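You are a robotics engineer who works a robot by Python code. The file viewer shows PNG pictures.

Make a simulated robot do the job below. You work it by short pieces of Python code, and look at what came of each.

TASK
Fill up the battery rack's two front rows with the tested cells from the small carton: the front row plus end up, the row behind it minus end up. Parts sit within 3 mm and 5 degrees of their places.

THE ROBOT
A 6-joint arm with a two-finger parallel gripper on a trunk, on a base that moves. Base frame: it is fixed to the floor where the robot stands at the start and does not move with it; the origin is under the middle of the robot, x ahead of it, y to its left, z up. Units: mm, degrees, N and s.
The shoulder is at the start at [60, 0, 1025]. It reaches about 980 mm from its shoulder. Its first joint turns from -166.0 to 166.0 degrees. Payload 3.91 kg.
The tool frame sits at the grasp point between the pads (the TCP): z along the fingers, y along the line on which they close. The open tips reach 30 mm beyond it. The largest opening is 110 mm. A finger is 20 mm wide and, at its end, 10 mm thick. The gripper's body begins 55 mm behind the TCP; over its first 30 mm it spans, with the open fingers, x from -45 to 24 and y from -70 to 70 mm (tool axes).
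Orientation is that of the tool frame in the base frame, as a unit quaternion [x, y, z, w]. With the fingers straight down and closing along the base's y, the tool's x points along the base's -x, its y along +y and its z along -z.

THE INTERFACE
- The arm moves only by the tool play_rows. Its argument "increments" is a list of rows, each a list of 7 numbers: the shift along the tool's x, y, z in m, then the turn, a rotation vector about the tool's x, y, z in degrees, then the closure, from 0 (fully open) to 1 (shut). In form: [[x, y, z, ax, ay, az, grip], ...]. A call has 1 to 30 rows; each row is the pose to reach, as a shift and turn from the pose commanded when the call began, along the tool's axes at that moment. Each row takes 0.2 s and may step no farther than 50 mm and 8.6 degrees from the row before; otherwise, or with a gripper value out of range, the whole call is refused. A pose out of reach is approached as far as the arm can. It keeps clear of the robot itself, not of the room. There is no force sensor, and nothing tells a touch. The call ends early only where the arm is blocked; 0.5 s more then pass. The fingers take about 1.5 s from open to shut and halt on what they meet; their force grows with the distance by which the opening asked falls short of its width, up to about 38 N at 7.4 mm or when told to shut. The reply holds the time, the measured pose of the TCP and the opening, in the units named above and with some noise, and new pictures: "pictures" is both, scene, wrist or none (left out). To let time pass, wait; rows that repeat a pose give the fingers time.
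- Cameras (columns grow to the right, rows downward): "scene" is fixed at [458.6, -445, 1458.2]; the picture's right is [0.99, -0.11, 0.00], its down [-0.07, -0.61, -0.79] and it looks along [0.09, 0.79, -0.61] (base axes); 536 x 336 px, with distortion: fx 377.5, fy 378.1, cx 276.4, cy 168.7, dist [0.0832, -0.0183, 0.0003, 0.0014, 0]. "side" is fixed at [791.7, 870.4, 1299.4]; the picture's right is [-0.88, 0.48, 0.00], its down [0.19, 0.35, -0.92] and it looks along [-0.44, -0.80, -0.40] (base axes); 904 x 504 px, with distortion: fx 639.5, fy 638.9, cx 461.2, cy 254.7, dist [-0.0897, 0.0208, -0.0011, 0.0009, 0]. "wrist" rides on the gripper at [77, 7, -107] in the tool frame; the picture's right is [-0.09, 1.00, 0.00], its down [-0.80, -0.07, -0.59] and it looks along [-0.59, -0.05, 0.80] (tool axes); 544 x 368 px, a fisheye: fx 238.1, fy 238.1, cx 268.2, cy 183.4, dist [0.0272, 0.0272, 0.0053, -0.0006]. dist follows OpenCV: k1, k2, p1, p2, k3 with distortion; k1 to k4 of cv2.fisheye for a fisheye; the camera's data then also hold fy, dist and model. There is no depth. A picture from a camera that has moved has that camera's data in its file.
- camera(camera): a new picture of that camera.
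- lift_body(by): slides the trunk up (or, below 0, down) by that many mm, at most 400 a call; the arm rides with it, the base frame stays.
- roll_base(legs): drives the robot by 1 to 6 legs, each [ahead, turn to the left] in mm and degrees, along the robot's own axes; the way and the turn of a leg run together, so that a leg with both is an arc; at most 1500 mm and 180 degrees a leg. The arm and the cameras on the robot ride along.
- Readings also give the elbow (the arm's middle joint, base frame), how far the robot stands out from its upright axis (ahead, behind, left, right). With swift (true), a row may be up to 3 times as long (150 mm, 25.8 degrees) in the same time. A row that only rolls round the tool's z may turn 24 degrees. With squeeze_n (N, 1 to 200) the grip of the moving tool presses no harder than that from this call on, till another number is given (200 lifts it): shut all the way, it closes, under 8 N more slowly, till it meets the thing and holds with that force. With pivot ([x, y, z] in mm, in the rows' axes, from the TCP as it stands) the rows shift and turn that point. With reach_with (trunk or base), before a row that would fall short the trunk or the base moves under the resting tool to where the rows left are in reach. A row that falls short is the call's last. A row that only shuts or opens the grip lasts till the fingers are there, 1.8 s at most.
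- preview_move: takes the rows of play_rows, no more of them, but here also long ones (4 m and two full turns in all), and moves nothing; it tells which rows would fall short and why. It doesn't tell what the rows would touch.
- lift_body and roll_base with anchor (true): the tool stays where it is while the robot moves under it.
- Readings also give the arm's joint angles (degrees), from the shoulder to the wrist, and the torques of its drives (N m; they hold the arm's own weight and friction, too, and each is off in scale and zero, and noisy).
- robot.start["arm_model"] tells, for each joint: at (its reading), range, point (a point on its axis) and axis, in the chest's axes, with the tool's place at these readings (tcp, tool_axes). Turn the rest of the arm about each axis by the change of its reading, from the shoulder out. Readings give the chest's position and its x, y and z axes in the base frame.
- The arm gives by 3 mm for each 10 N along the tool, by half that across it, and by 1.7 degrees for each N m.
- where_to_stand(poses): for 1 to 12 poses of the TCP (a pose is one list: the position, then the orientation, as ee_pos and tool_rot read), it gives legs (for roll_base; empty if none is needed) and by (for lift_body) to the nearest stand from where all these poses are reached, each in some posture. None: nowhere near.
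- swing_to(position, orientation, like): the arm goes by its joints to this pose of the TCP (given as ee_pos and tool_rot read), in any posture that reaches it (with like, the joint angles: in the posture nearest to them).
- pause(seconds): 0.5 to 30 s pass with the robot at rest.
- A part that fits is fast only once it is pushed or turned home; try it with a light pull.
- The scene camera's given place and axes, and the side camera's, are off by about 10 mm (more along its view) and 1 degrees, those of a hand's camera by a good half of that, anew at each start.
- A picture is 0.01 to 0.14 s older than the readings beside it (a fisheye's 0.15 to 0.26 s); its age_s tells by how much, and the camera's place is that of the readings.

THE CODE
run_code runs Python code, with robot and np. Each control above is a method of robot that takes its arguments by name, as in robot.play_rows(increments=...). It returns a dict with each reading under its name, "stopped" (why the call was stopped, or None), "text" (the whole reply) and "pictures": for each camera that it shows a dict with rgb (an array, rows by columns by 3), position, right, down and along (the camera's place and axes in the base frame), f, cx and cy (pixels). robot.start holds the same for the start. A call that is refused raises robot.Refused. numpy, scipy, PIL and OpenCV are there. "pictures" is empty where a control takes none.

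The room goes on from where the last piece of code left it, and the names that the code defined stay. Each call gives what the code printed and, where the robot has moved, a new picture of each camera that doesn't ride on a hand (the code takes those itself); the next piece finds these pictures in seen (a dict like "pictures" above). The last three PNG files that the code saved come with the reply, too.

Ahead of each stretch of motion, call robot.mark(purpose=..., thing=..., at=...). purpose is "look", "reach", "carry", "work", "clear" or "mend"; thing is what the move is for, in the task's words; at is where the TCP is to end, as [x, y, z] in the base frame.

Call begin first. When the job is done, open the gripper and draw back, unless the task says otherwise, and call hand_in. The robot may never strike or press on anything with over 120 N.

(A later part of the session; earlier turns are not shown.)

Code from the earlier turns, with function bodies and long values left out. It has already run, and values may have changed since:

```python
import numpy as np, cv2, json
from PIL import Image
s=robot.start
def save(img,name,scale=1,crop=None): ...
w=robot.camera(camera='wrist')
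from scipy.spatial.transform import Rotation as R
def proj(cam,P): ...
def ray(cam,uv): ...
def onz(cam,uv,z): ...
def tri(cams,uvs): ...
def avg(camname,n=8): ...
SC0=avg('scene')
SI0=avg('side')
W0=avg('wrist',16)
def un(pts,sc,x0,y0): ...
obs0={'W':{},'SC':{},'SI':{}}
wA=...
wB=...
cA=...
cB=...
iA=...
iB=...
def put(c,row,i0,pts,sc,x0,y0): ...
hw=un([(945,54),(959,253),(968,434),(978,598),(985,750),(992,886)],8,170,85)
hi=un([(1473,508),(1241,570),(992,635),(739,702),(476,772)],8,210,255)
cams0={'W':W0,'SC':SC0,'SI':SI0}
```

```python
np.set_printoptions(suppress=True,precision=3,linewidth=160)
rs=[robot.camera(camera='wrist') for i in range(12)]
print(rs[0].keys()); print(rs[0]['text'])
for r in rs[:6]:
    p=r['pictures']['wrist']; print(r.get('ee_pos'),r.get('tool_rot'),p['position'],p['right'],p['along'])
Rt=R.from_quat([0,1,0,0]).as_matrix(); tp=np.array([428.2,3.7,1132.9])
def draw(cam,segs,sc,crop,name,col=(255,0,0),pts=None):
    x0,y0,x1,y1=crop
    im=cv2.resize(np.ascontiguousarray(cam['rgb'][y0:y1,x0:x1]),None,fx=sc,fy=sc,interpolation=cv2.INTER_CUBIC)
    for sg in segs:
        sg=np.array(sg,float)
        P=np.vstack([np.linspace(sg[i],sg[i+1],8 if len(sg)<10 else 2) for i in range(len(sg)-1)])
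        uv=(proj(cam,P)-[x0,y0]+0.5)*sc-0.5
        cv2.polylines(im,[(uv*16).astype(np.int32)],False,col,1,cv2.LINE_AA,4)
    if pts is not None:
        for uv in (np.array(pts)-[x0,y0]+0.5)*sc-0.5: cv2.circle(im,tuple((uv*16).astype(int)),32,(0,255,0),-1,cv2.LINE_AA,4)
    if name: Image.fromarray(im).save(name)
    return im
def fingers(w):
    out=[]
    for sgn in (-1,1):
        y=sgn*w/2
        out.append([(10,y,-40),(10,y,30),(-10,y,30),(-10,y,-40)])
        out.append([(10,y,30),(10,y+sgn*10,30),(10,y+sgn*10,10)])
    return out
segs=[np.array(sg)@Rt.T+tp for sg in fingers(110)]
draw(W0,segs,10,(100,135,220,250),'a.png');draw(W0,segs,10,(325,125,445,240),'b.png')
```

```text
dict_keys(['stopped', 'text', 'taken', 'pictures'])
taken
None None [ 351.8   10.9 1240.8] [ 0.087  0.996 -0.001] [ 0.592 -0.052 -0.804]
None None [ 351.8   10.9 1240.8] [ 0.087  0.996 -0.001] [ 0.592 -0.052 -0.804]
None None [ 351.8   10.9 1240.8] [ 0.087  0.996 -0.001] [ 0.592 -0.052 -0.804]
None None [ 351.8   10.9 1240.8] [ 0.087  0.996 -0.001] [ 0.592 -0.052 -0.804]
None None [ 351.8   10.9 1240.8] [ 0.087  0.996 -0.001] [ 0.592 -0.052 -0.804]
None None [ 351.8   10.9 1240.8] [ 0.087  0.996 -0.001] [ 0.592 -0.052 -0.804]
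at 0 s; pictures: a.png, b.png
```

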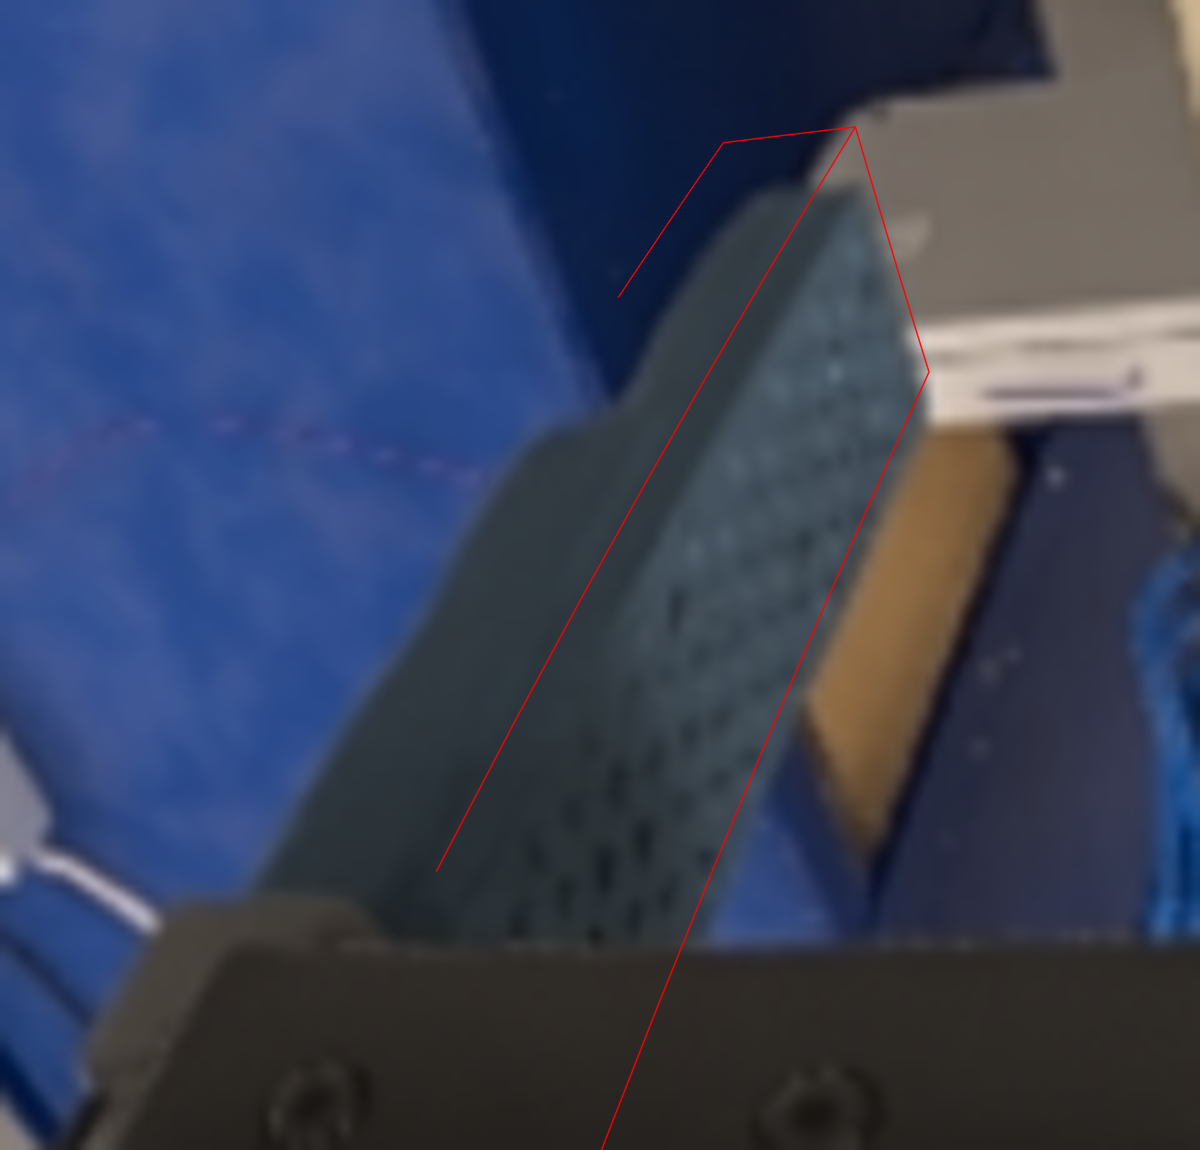

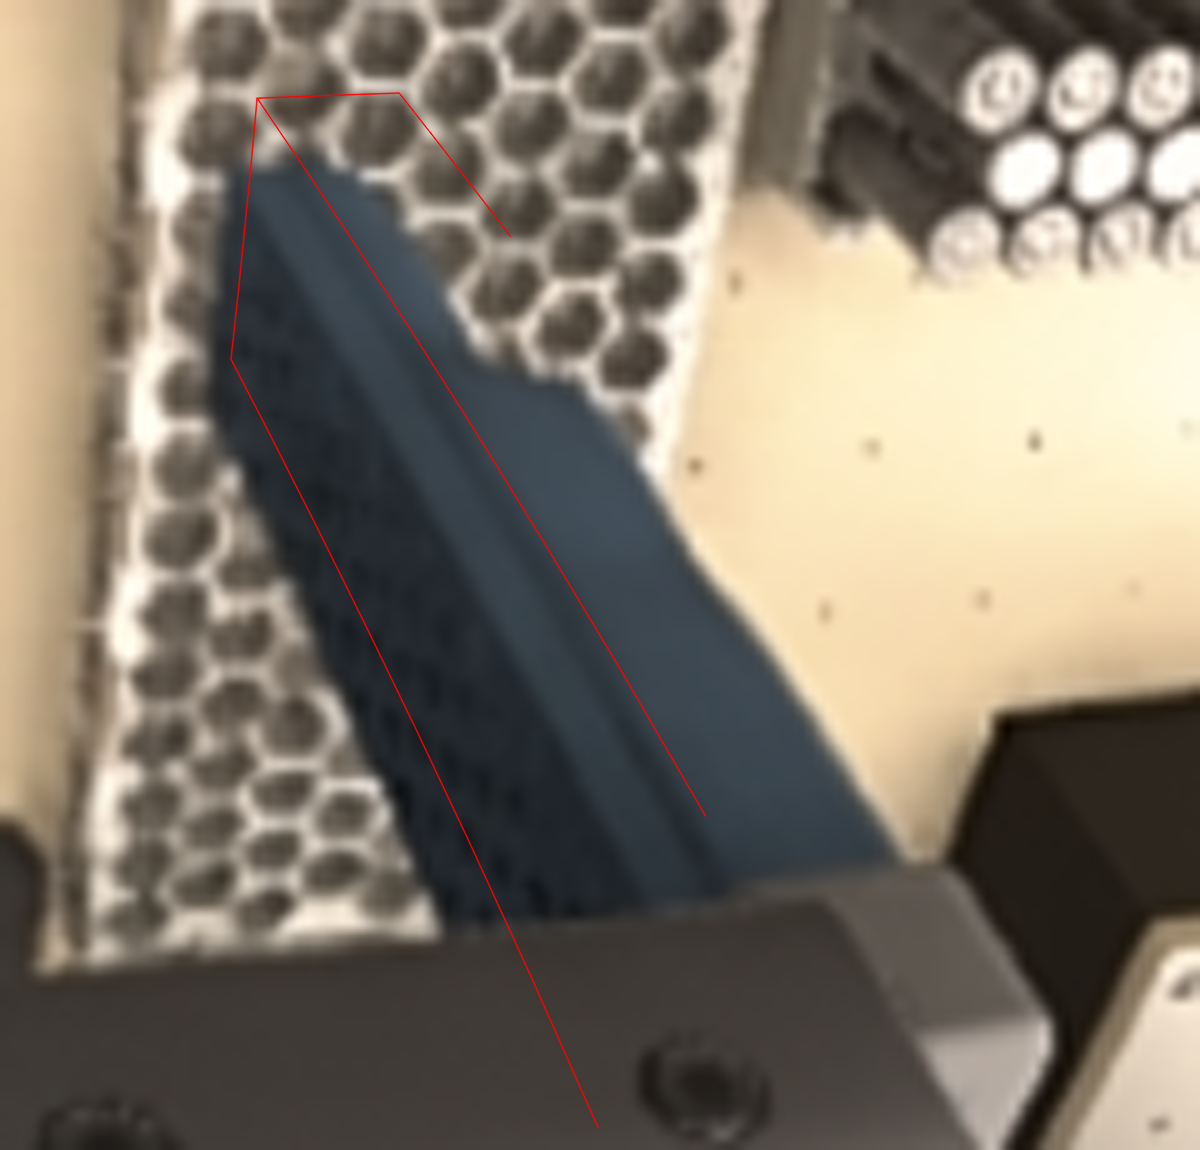

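```python
from scipy.optimize import least_squares
from scipy.ndimage import map_coordinates, gaussian_filter
def camR(c):
    M=np.array([c['right'],c['down'],c['along']]).T
    U,_,Vt=np.linalg.svd(M); return U@Vt
def adj(c,p):
    # p: shift (camera axes, mm), turn (camera axes, deg)
    M=camR(c); c2=dict(c); c2['position']=np.array(c['position'])+M@p[:3]
    M2=M@R.from_rotvec(np.radians(p[3:6])).as_matrix()
    c2['right'],c2['down'],c2['along']=M2.T
    return c2
# given mount in the tool frame
MR=Rt.T@camR(W0); Mp=np.array([77.,7.,-107.])
print(Rt.T@(W0['position']-tp))
WT=dict(W0); WT['position']=Mp; WT['right'],WT['down'],WT['along']=MR.T
fobs=[((10,-55,30),un([(862,186)],10,100,135)[0]),((-10,-55,30),un([(930,415)],10,100,135)[0]),
      ((10,55,30),un([(228,172)],10,325,125)[0]),((-10,55,30),un([(210,408)],10,325,125)[0])]
def rackpt(rk,row,i,z=None):
    x0,y0,yaw,zt,p,q=rk[:6]
    u=(row-1)*q; v=(i+(0.5 if row%2==0 else 0))*p
    c,s_=np.cos(np.radians(yaw)),np.sin(np.radians(yaw))
    return np.array([x0+c*u-s_*v,y0+s_*u+c*v,zt if z is None else z])
def cartpt(ct,r,i):
    x0,y0,yaw,zt,p,q=ct
    u=i*p; v=0 if r=='A' else -q
    c,s_=np.cos(np.radians(yaw)),np.sin(np.radians(yaw))
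    return np.array([x0+c*u-s_*v,y0+s_*u+c*v,zt])
def pt(k,rk,ct): return rackpt(rk,k[1],k[2]) if k[0]=='R' else cartpt(ct,*k)
def res0(x):
    he,sc,si,rk,ct=x[:6],x[6:12],x[12:18],x[18:24],x[24:30]
    out=[]
    for n,p in (('W',he),('SC',sc),('SI',si)):
        ks=list(obs0[n]); P=np.array([pt(k,rk,ct) for k in ks])
        out.append(((proj(adj(cams0[n],p),P)-np.array([obs0[n][k] for k in ks]))/0.25).ravel())
    out.append(((proj(adj(WT,he),[f[0] for f in fobs])-[f[1] for f in fobs])/0.7).ravel())
    out+= [he/[3,3,3,.4,.4,.4],sc/[6,6,10,.7,.7,.7],si/[6,6,10,.7,.7,.7]]
    return np.concatenate(out)
x=np.r_[np.zeros(18),458,295,1.3,869,20,17.3,475,1.5,-0.6,867,22.5,36]
r=least_squares(res0,x);x=r.x;print(x.reshape(5,6),np.sqrt(np.mean(r.fun**2)));print(r.fun[-26:])
he,scp,sip,rk,ct=x.reshape(5,6)
Wc,SCc,SIc=adj(W0,he),adj(SC0,scp),adj(SI0,sip)
for i in range(5): 
    P,e=tri([Wc,SIc],[hw[i],hi[i]]);print(P.round(1),np.round(e,1))
save(SC0['rgb'],'a.png',10,(120,40,270,150)); save(SC0['rgb'],'b.png',10,(170,130,270,240)); save(SI0['rgb'],'c.png',10,(345,0,475,140))
```

```text
[  76.4    7.2 -107.9]
[[  1.66   -2.104  -3.748   0.169  -0.187  -0.348]
 [  2.496  -6.949  12.039  -0.61    0.32    1.013]
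 [ -1.489   2.918  -4.026  -0.138  -0.084   0.241]
 [461.027 297.961   1.328 863.842  19.918  17.205]
 [476.918   3.059  -0.903 862.945  22.603  36.063]] 0.4746284906991724
[-0.18  -0.764  0.36   0.505  0.592 -1.13  -0.557  1.406  0.553 -0.701 -1.249  0.423 -0.469 -0.871  0.416 -1.158  1.204 -0.871  0.457  1.447 -0.248  0.486
 -0.403 -0.197 -0.12   0.345]
[463.6  36.8 794.9] [0.2 0.2]
[514.   37.9 795.4] [0.3 0.3]
[564.6  38.  795. ] [0. 0.]
[614.5  38.9 794.9] [0.2 0.2]
[664.8  39.7 795.1] [0.2 0.2]
at 0 s; pictures: a.png, b.png, c.png
```

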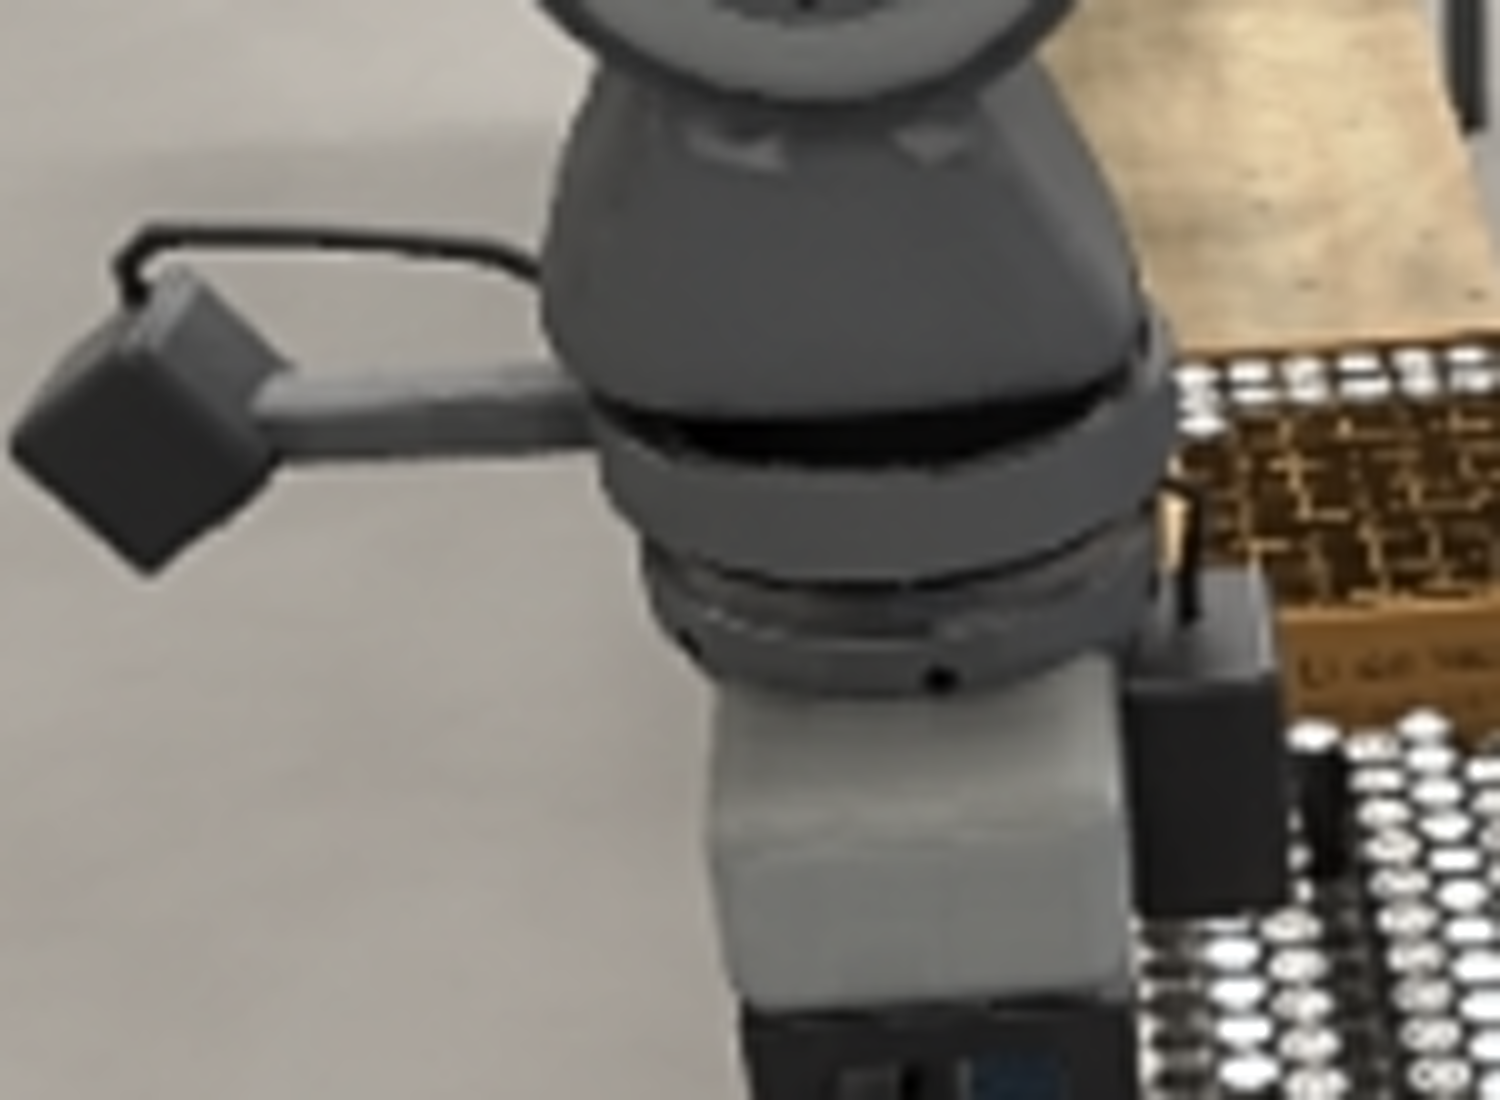

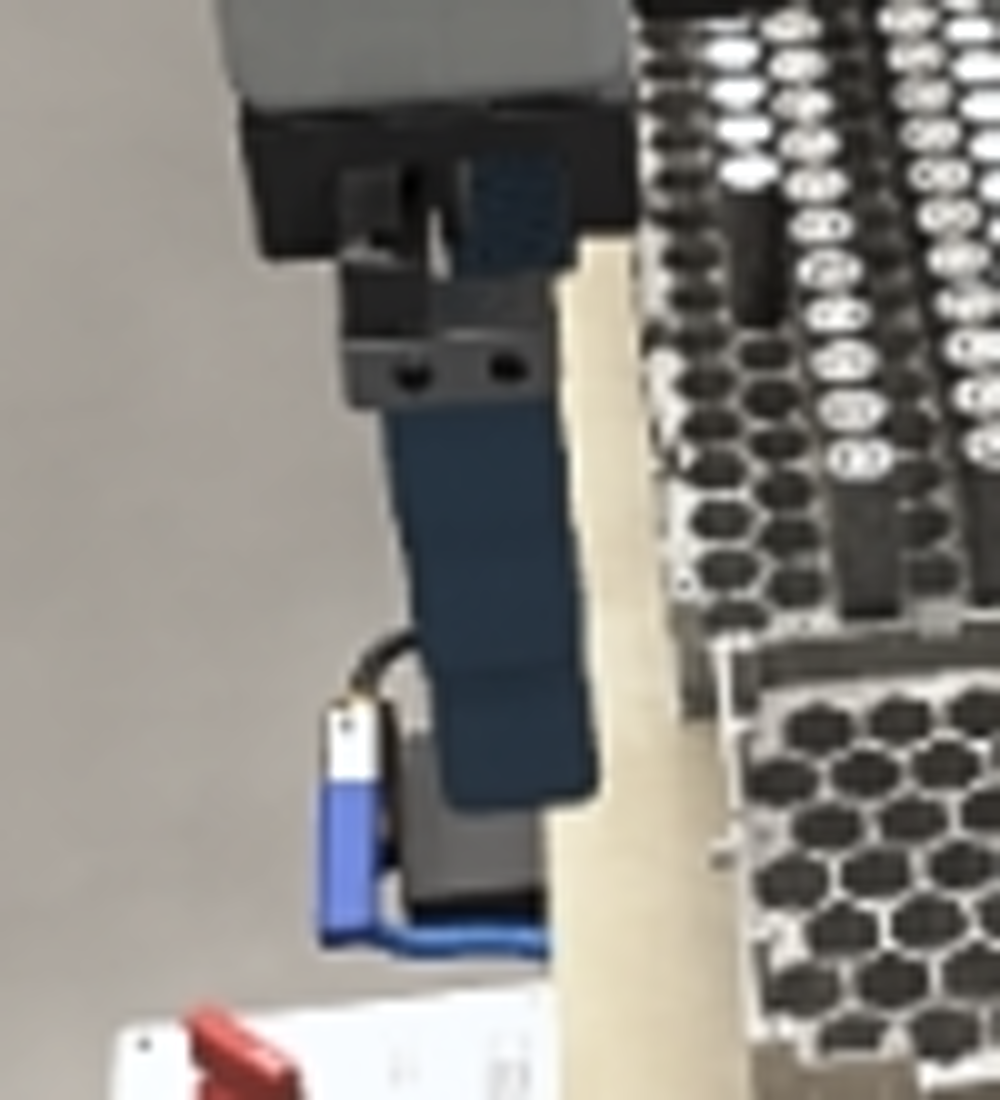

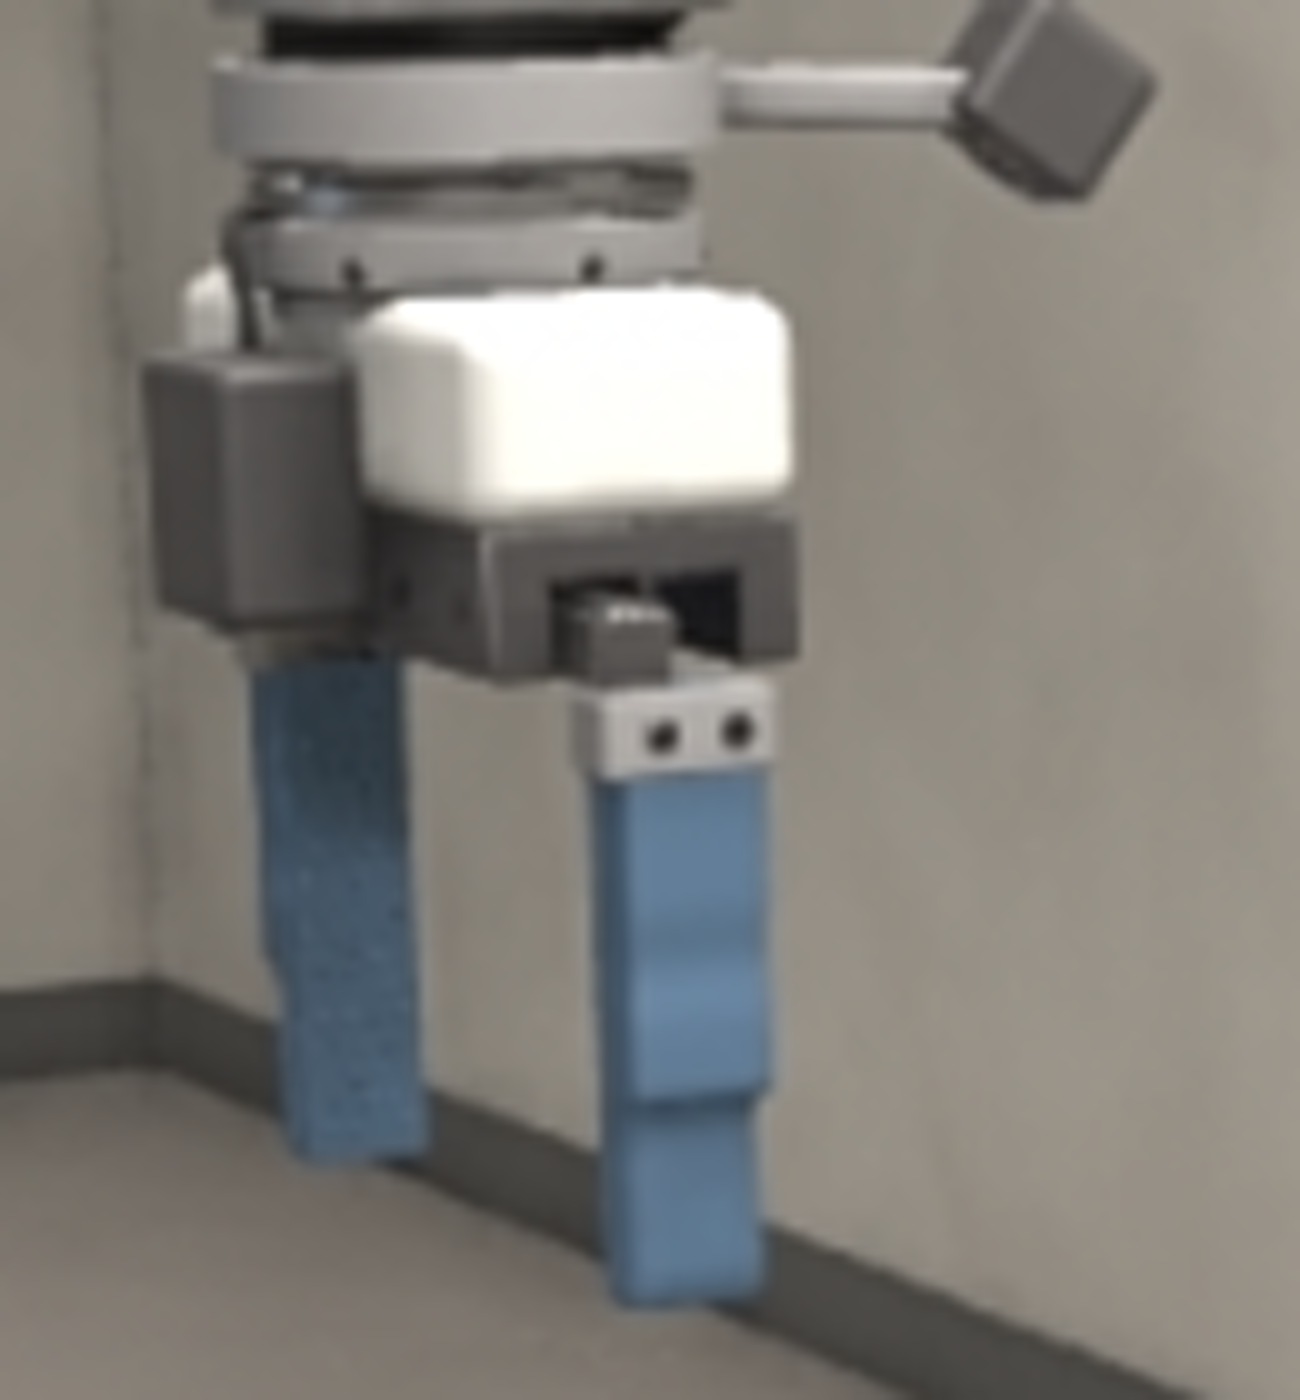

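```python
save(SC0['rgb'],'a.png',10,(360,170,480,300)); save(SI0['rgb'],'b.png',7,(40,230,240,430)); save(SI0['rgb'],'c.png',5,(170,320,480,504))
```

```text
at 0 s; pictures: a.png, b.png, c.png
```

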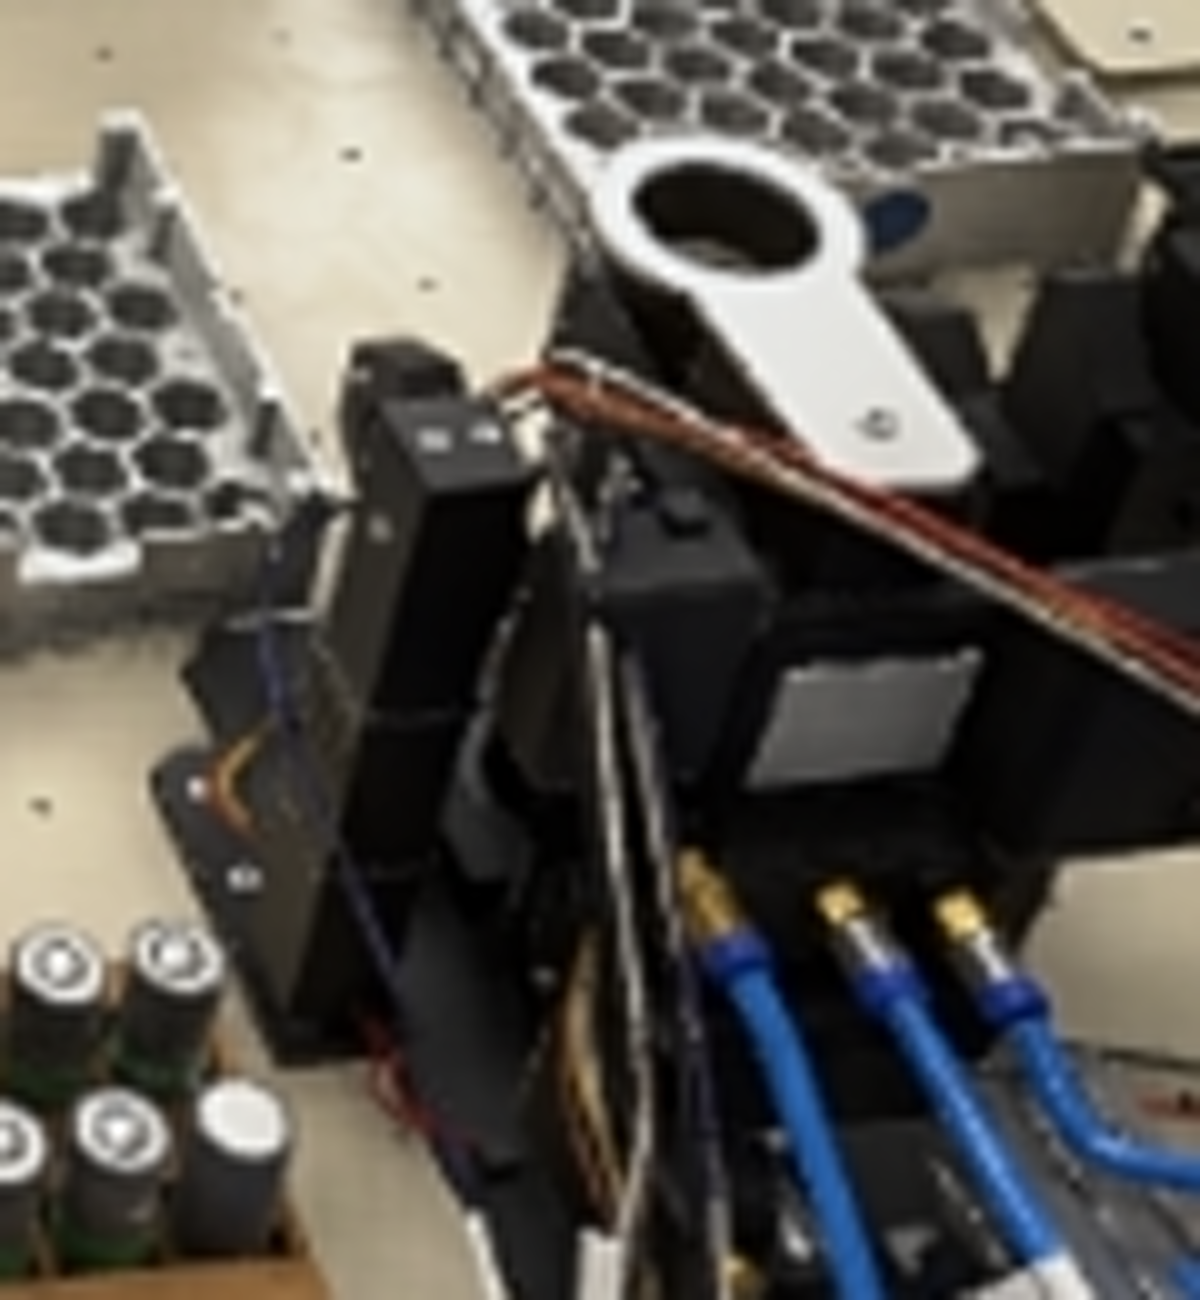

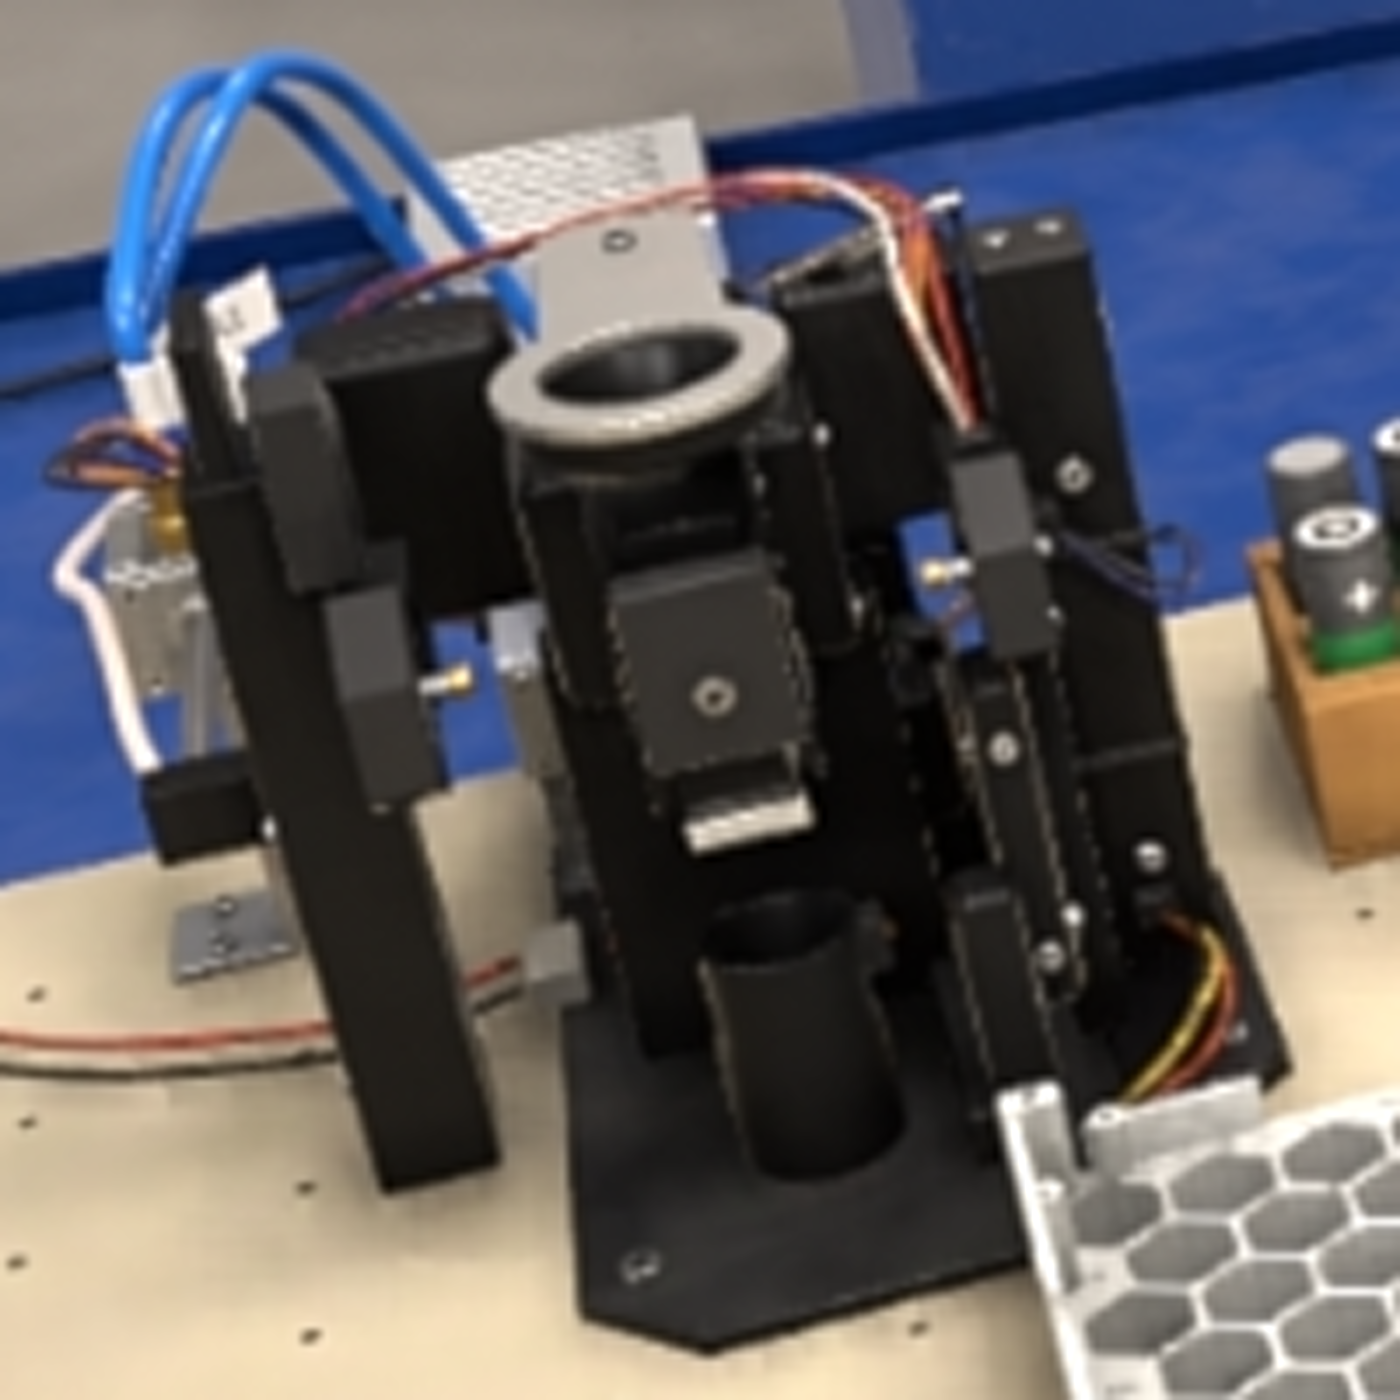

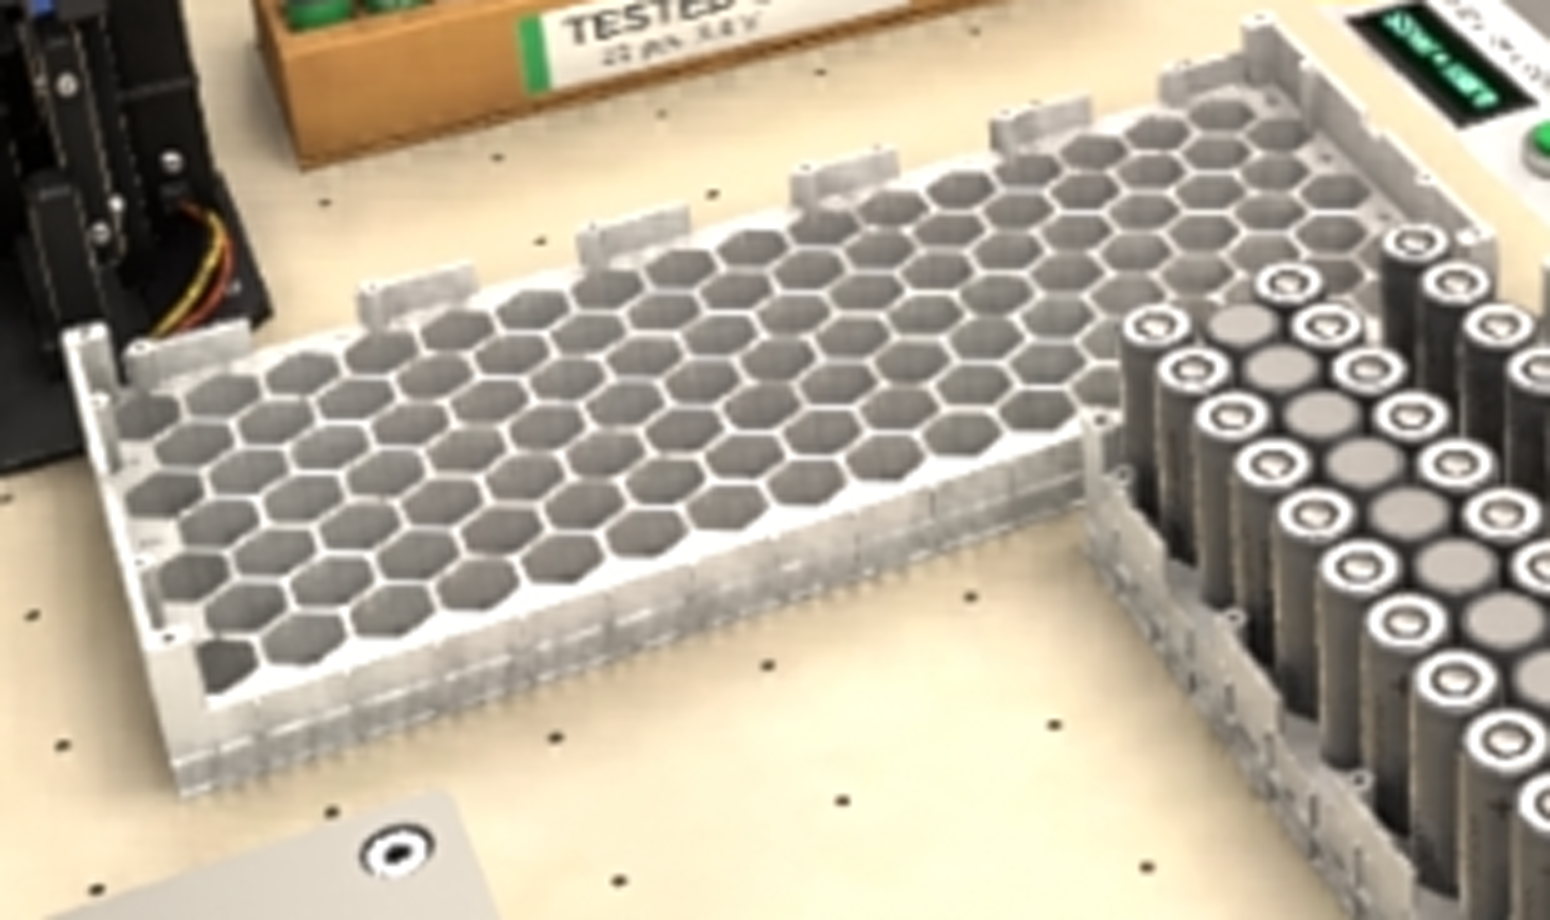

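```python
def t2(a,b): 
    P,e=tri([SCc,SIc],[un([a],10,360,170)[0],un([b],7,40,230)[0]]); return P.round(1),np.round(e,1)
print('col screws',t2((433,439),(1048,227)),t2((487,433),(995,240)))
print('funnel',t2((727,215),(640,368)),'screw',t2((877,424),(619,240)))
print('base screw',t2((197,787),(1238,1032)))
print('rack post',t2((120,120),(1,1)) )
def topview(cam,z,x0,x1,y0,y1,sc=2):
    xs=np.arange(x1,x0,-1/sc);ys=np.arange(y1,y0,-1/sc)
    X,Y=np.meshgrid(xs,ys,indexing='ij')
    uv=proj(cam,np.c_[X.ravel(),Y.ravel(),np.full(X.size,z)]).astype(np.float32)
    im=cv2.remap(cam['rgb'],uv[:,0].reshape(X.shape),uv[:,1].reshape(X.shape),cv2.INTER_CUBIC)
    return im
def grid(im,x0,x1,y0,y1,sc,st=100):
    for x in range(int(np.ceil(x0/st)*st),int(x1),st):
        v=int((x1-x)*sc);cv2.line(im,(0,v),(im.shape[1],v),(255,0,0),1);cv2.putText(im,str(x),(2,v-2),0,0.5,(255,0,0),1)
    for y in range(int(np.ceil(y0/st)*st),int(y1),st):
        u=int((y1-y)*sc);cv2.line(im,(u,0),(u,im.shape[0]),(255,0,0),1);cv2.putText(im,str(y),(u+2,12),0,0.5,(255,0,0),1)
    return im
save(grid(topview(SCc,795,300,1000,-150,800,1.5),300,1000,-150,800,1.5),'a.png')
save(grid(topview(Wc,795,300,1000,-150,800,1.5),300,1000,-150,800,1.5),'b.png')
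# hole level of the rack
hw1=un([(290,247),(360,251),(428,254),(495,257),(560,260),(622,263),(681,267),(738,270)],9,395,65)
for z in (812,816,820,824): print(z,[(onz(Wc,hw1[k],z)[0]-rackpt(rk,1,k+1,z))[:2].round(1) for k in (0,3,7)])
hs=un([(228,920),(220,870),(213,820),(207,776)],10,220,95)
for z in (812,816,820,824): print(z,[(onz(SCc,hs[k],z)[0]-rackpt(rk,1,k+1,z))[:2].round(1) for k in (0,1,3)])
```

```text
col screws (array([749.6,  36.9, 956.6]), array([0.1, 0.1])) (array([759.7,  37.4, 956.3]), array([0.4, 0.4]))
funnel (array([823.4,  81.4, 963.5]), array([0.5, 0.5])) screw (array([823.7,  23.2, 964.7]), array([0.2, 0.2]))
base screw (array([746.6,  85.2, 803. ]), array([0.1, 0.1]))
rack post (array([ 808. ,  117.5, 1013.2]), array([101.9, 101.9]))
812 [array([-0.6,  3.3]), array([-0.1,  3.5]), array([-0.3,  3.5])]
816 [array([-1.6,  0.5]), array([-1.2,  0. ]), array([-1.3, -0.7])]
820 [array([-2.6, -2.4]), array([-2.2, -3.4]), array([-2.4, -4.9])]
824 [array([-3.7, -5.3]), array([-3.2, -6.8]), array([-3.4, -9. ])]
812 [array([-0.4,  3. ]), array([-0.9,  3.7]), array([-1.5,  4.2])]
816 [array([-0.4, -1.6]), array([-0.9, -1.1]), array([-1.4, -0.8])]
820 [array([-0.3, -6.3]), array([-0.9, -5.9]), array([-1.4, -5.9])]
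824 [array([ -0.3, -11. ]), array([ -0.9, -10.7]), array([ -1.4, -10.9])]
at 0 s; pictures: a.png, b.png
```

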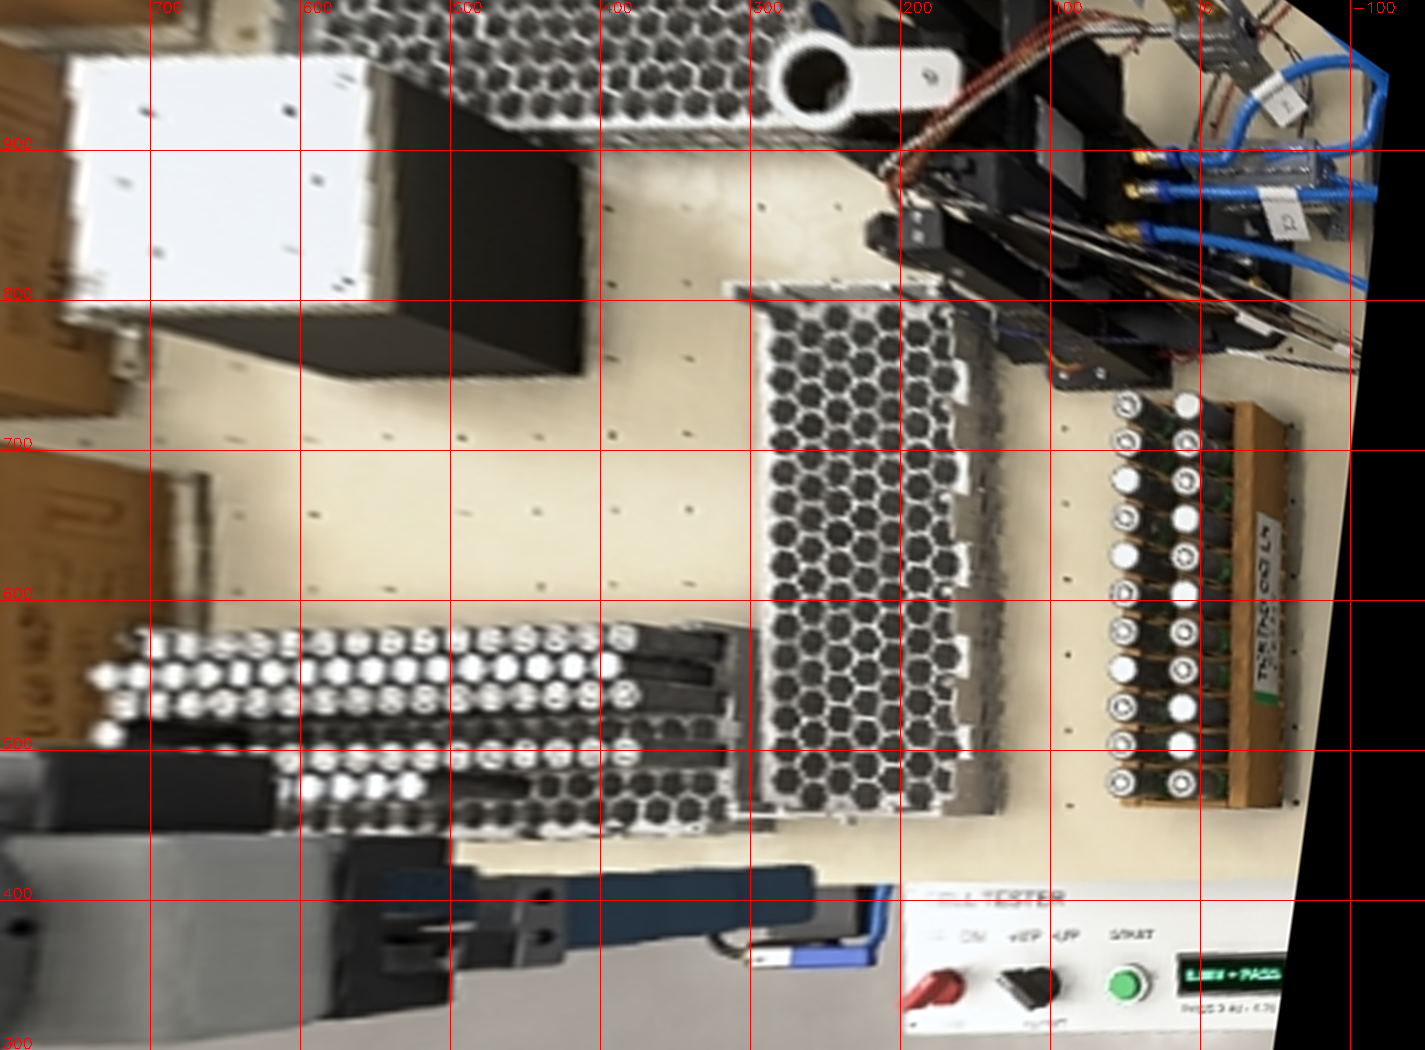

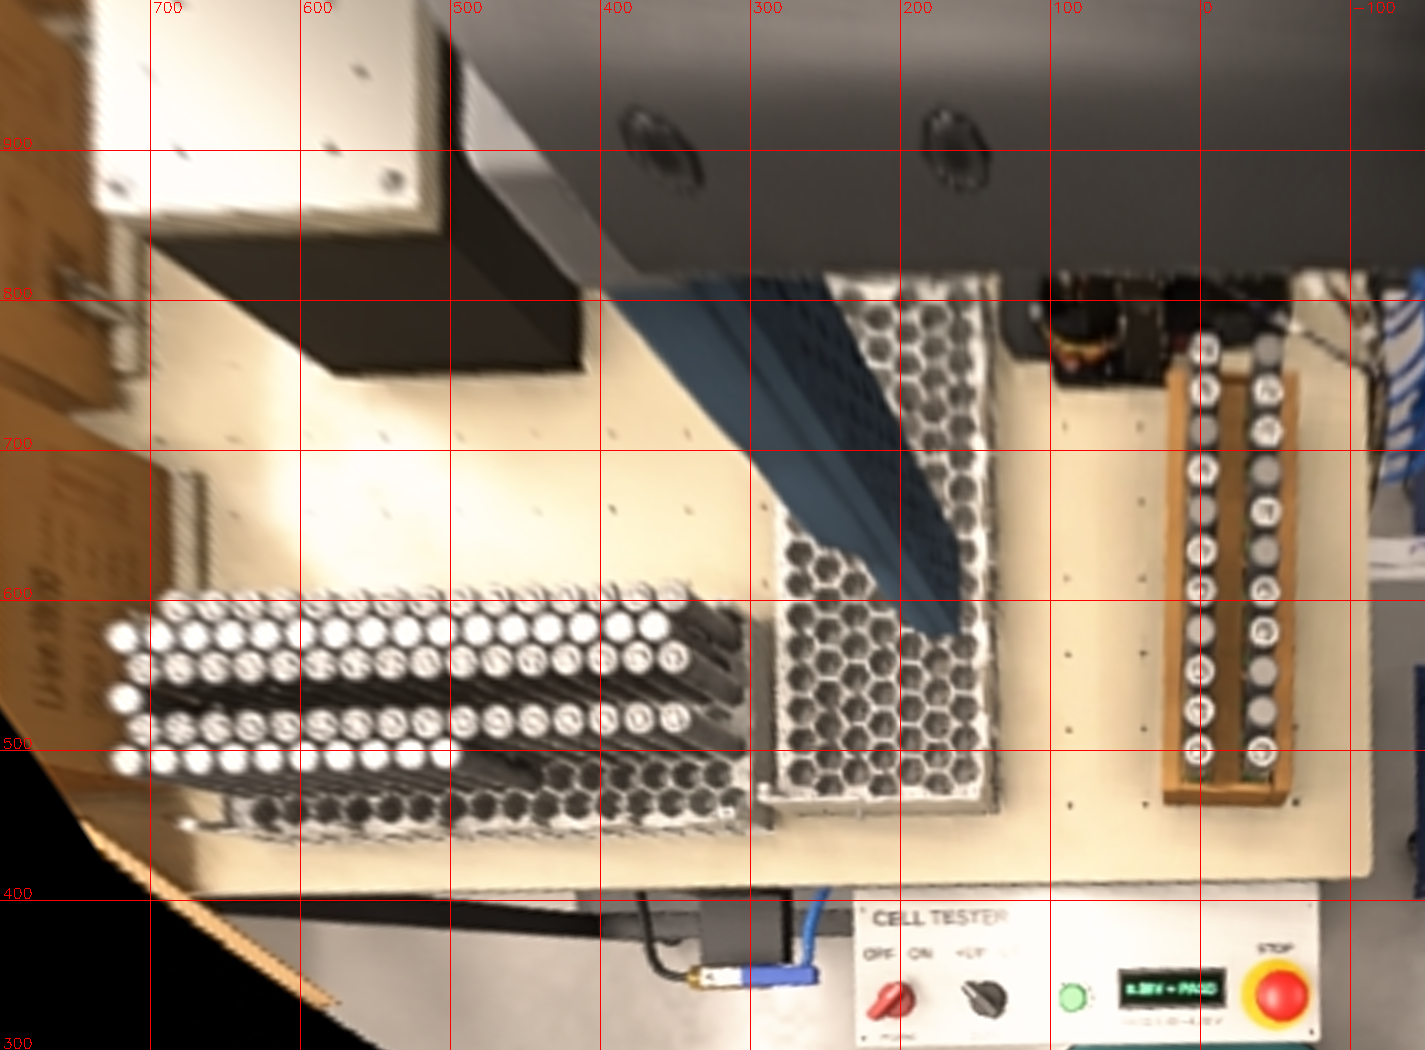

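```python
import time
class S: pass
st=S(); st.P=np.array([428.8,3.9,1133.6]); st.R=R.from_quat([0,1,0,0]); st.w=110.
R0=R.from_quat([0,1,0,0])
def tiltR(phi): return R.from_euler('y',phi,degrees=True)*R0   # phi>0: wrist leans away from the robot
log=[];views=[]
def play(poses,**kw):
    # poses: list of (P,Rot,width)
    for k in range(0,len(poses),30):
        ch=poses[k:k+30]; rows=[]
        for P,Q,wd in ch:
            rows.append([*(st.R.inv().apply(np.array(P)-st.P)/1000),*np.degrees((st.R.inv()*Q).as_rotvec()),float(np.clip(1-wd/110,0,1))])
        r=robot.play_rows(increments=[[float(v) for v in row] for row in rows],**kw)
        st.P,st.R,st.w=np.array(ch[-1][0],float),ch[-1][1],ch[-1][2]; st.r=r
        log.append((st.P.copy(),st.R,st.w,r))
        if r['stopped']: print('STOPPED',r['stopped'],r['text']); raise RuntimeError('stopped')
    return r
def rounded(pts,rad):
    pts=[np.array(p,float) for p in pts]; out=[pts[0]]
    for i in range(1,len(pts)-1):
        a,b,c=pts[i-1],pts[i],pts[i+1]; rr=rad[i-1] if np.ndim(rad) else rad
        l1,l2=np.linalg.norm(b-a),np.linalg.norm(c-b)
        d1=min(rr,l1*(1 if i==1 else .5));d2=min(rr,l2*(1 if i==len(pts)-2 else .5))
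        p,q=b+(a-b)/l1*d1,b+(c-b)/l2*d2
        for t in np.linspace(0,1,20): out.append((1-t)**2*p+2*t*(1-t)*b+t*t*q)
    out.append(pts[-1]); return np.array(out)
def path(wps,rad=25,v=42,acc=14,v0=0,v1=0,Q=None,qspan=(0,1),w=None,wspan=(0,1),nmin=1):
    C=rounded([st.P]+list(wps),rad); sL=np.r_[0,np.cumsum(np.linalg.norm(np.diff(C,axis=0),axis=1))]; L=max(sL[-1],1e-6)
    ss=np.linspace(0,L,600); sm=(ss[1:]+ss[:-1])/2
    vv=np.minimum(v,np.minimum(np.sqrt(v0**2+2*acc*sm),np.sqrt(v1**2+2*acc*(L-sm))))
    T=np.r_[0,np.cumsum(np.diff(ss)/vv)]
    Q=st.R if Q is None else Q; rv=(st.R.inv()*Q).as_rotvec(); ang=np.degrees(np.linalg.norm(rv))
    n=max(nmin,int(np.ceil(T[-1])),int(np.ceil(ang*1.5/8.2/(qspan[1]-qspan[0]))))
    w=st.w if w is None else w; out=[]
    for k in range(1,n+1):
        s_=np.interp(k/n*T[-1],T,ss); P=np.array([np.interp(s_,sL,C[:,j]) for j in range(3)])
        u=np.clip((k/n-qspan[0])/(qspan[1]-qspan[0]),0,1); u=u*u*(3-2*u)
        g=np.clip((k/n-wspan[0])/(wspan[1]-wspan[0]),0,1)
        out.append((P,st.R*R.from_rotvec(rv*u),st.w+(w-st.w)*g))
    return out
def look(n=8,tag=''):
    c=avg('wrist',n); c['cmdP']=st.P.copy(); c['cmdR']=st.R; c['ee']=np.array(st.r['ee_pos']); c['q']=R.from_quat(st.r['tool_rot']); c['w']=st.r['gripper_width']; c['tag']=tag
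    M=camR(c); c['TR']=M@MR.T; c['TP']=c['position']-c['TR']@Mp
    views.append(c); return c
def rep(c):
    print(c['tag'],'cmd',c['cmdP'].round(2),'ee-cmd',(c['ee']-c['cmdP']).round(2),'cam-cmd',(c['TP']-c['cmdP']).round(2),'rot ee',np.degrees((c['q']*c['cmdR'].inv()).as_rotvec()).round(2),'rot cam',np.degrees((R.from_matrix(c['TR'])*c['cmdR'].inv()).as_rotvec()).round(2),'w',c['w'])
W0['TR']=Rt;W0['TP']=W0['position']-Rt@Mp
a3=cartpt(ct,'A',3)
robot.mark(purpose='reach',thing='tested cell (minus end up) in the small carton',at=[float(a3[0]),float(a3[1]),884.])
r=play(path([[510,2.5,1020]],w=60))
print(r['text']); c=look(tag='in1'); rep(c); save(c['rgb'],'a.png',3)
```

```text
clock: 1.9
ee_pos: [509.4, 3.3, 1019.5]
tool_rot: [0.0, 1.0, -0.001, 0.0]
gripper_width: 60.3
joint angles: [-0.4, 12.7, 0.0, 112.4, -0.1, 54.9, 0.5]
joint torques: [0.87, -15.23, 0.4, -7.13, 0.01, -0.03, -0.04]
elbow: [183.8, 2.9, 1405.7]
joints allow a turn about the tool's z of: [170.0, -170.0]
trunk travel left (down, up): [-450.0, 160.0]
robot x, y, heading: [-2.0, -1.6, 0.0]
stands out: [555.0, 260.0, 263.0, 263.0]
chest position: [-0.5, 0.6, 1024.8]
chest axes: [[1.0, 0.0, 0.0], [0.0, 1.0, 0.0], [0.0, 0.0, 1.0]]
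in1 cmd [ 510.     2.5 1020. ] ee-cmd [-0.6  0.8 -0.5] cam-cmd [-0.84  1.08  1.45] rot ee [-0.11  0.    0.  ] rot cam [-0.   -0.04 -0.08] w 60.3
at 2 s; pictures: scene, side, a.png
```

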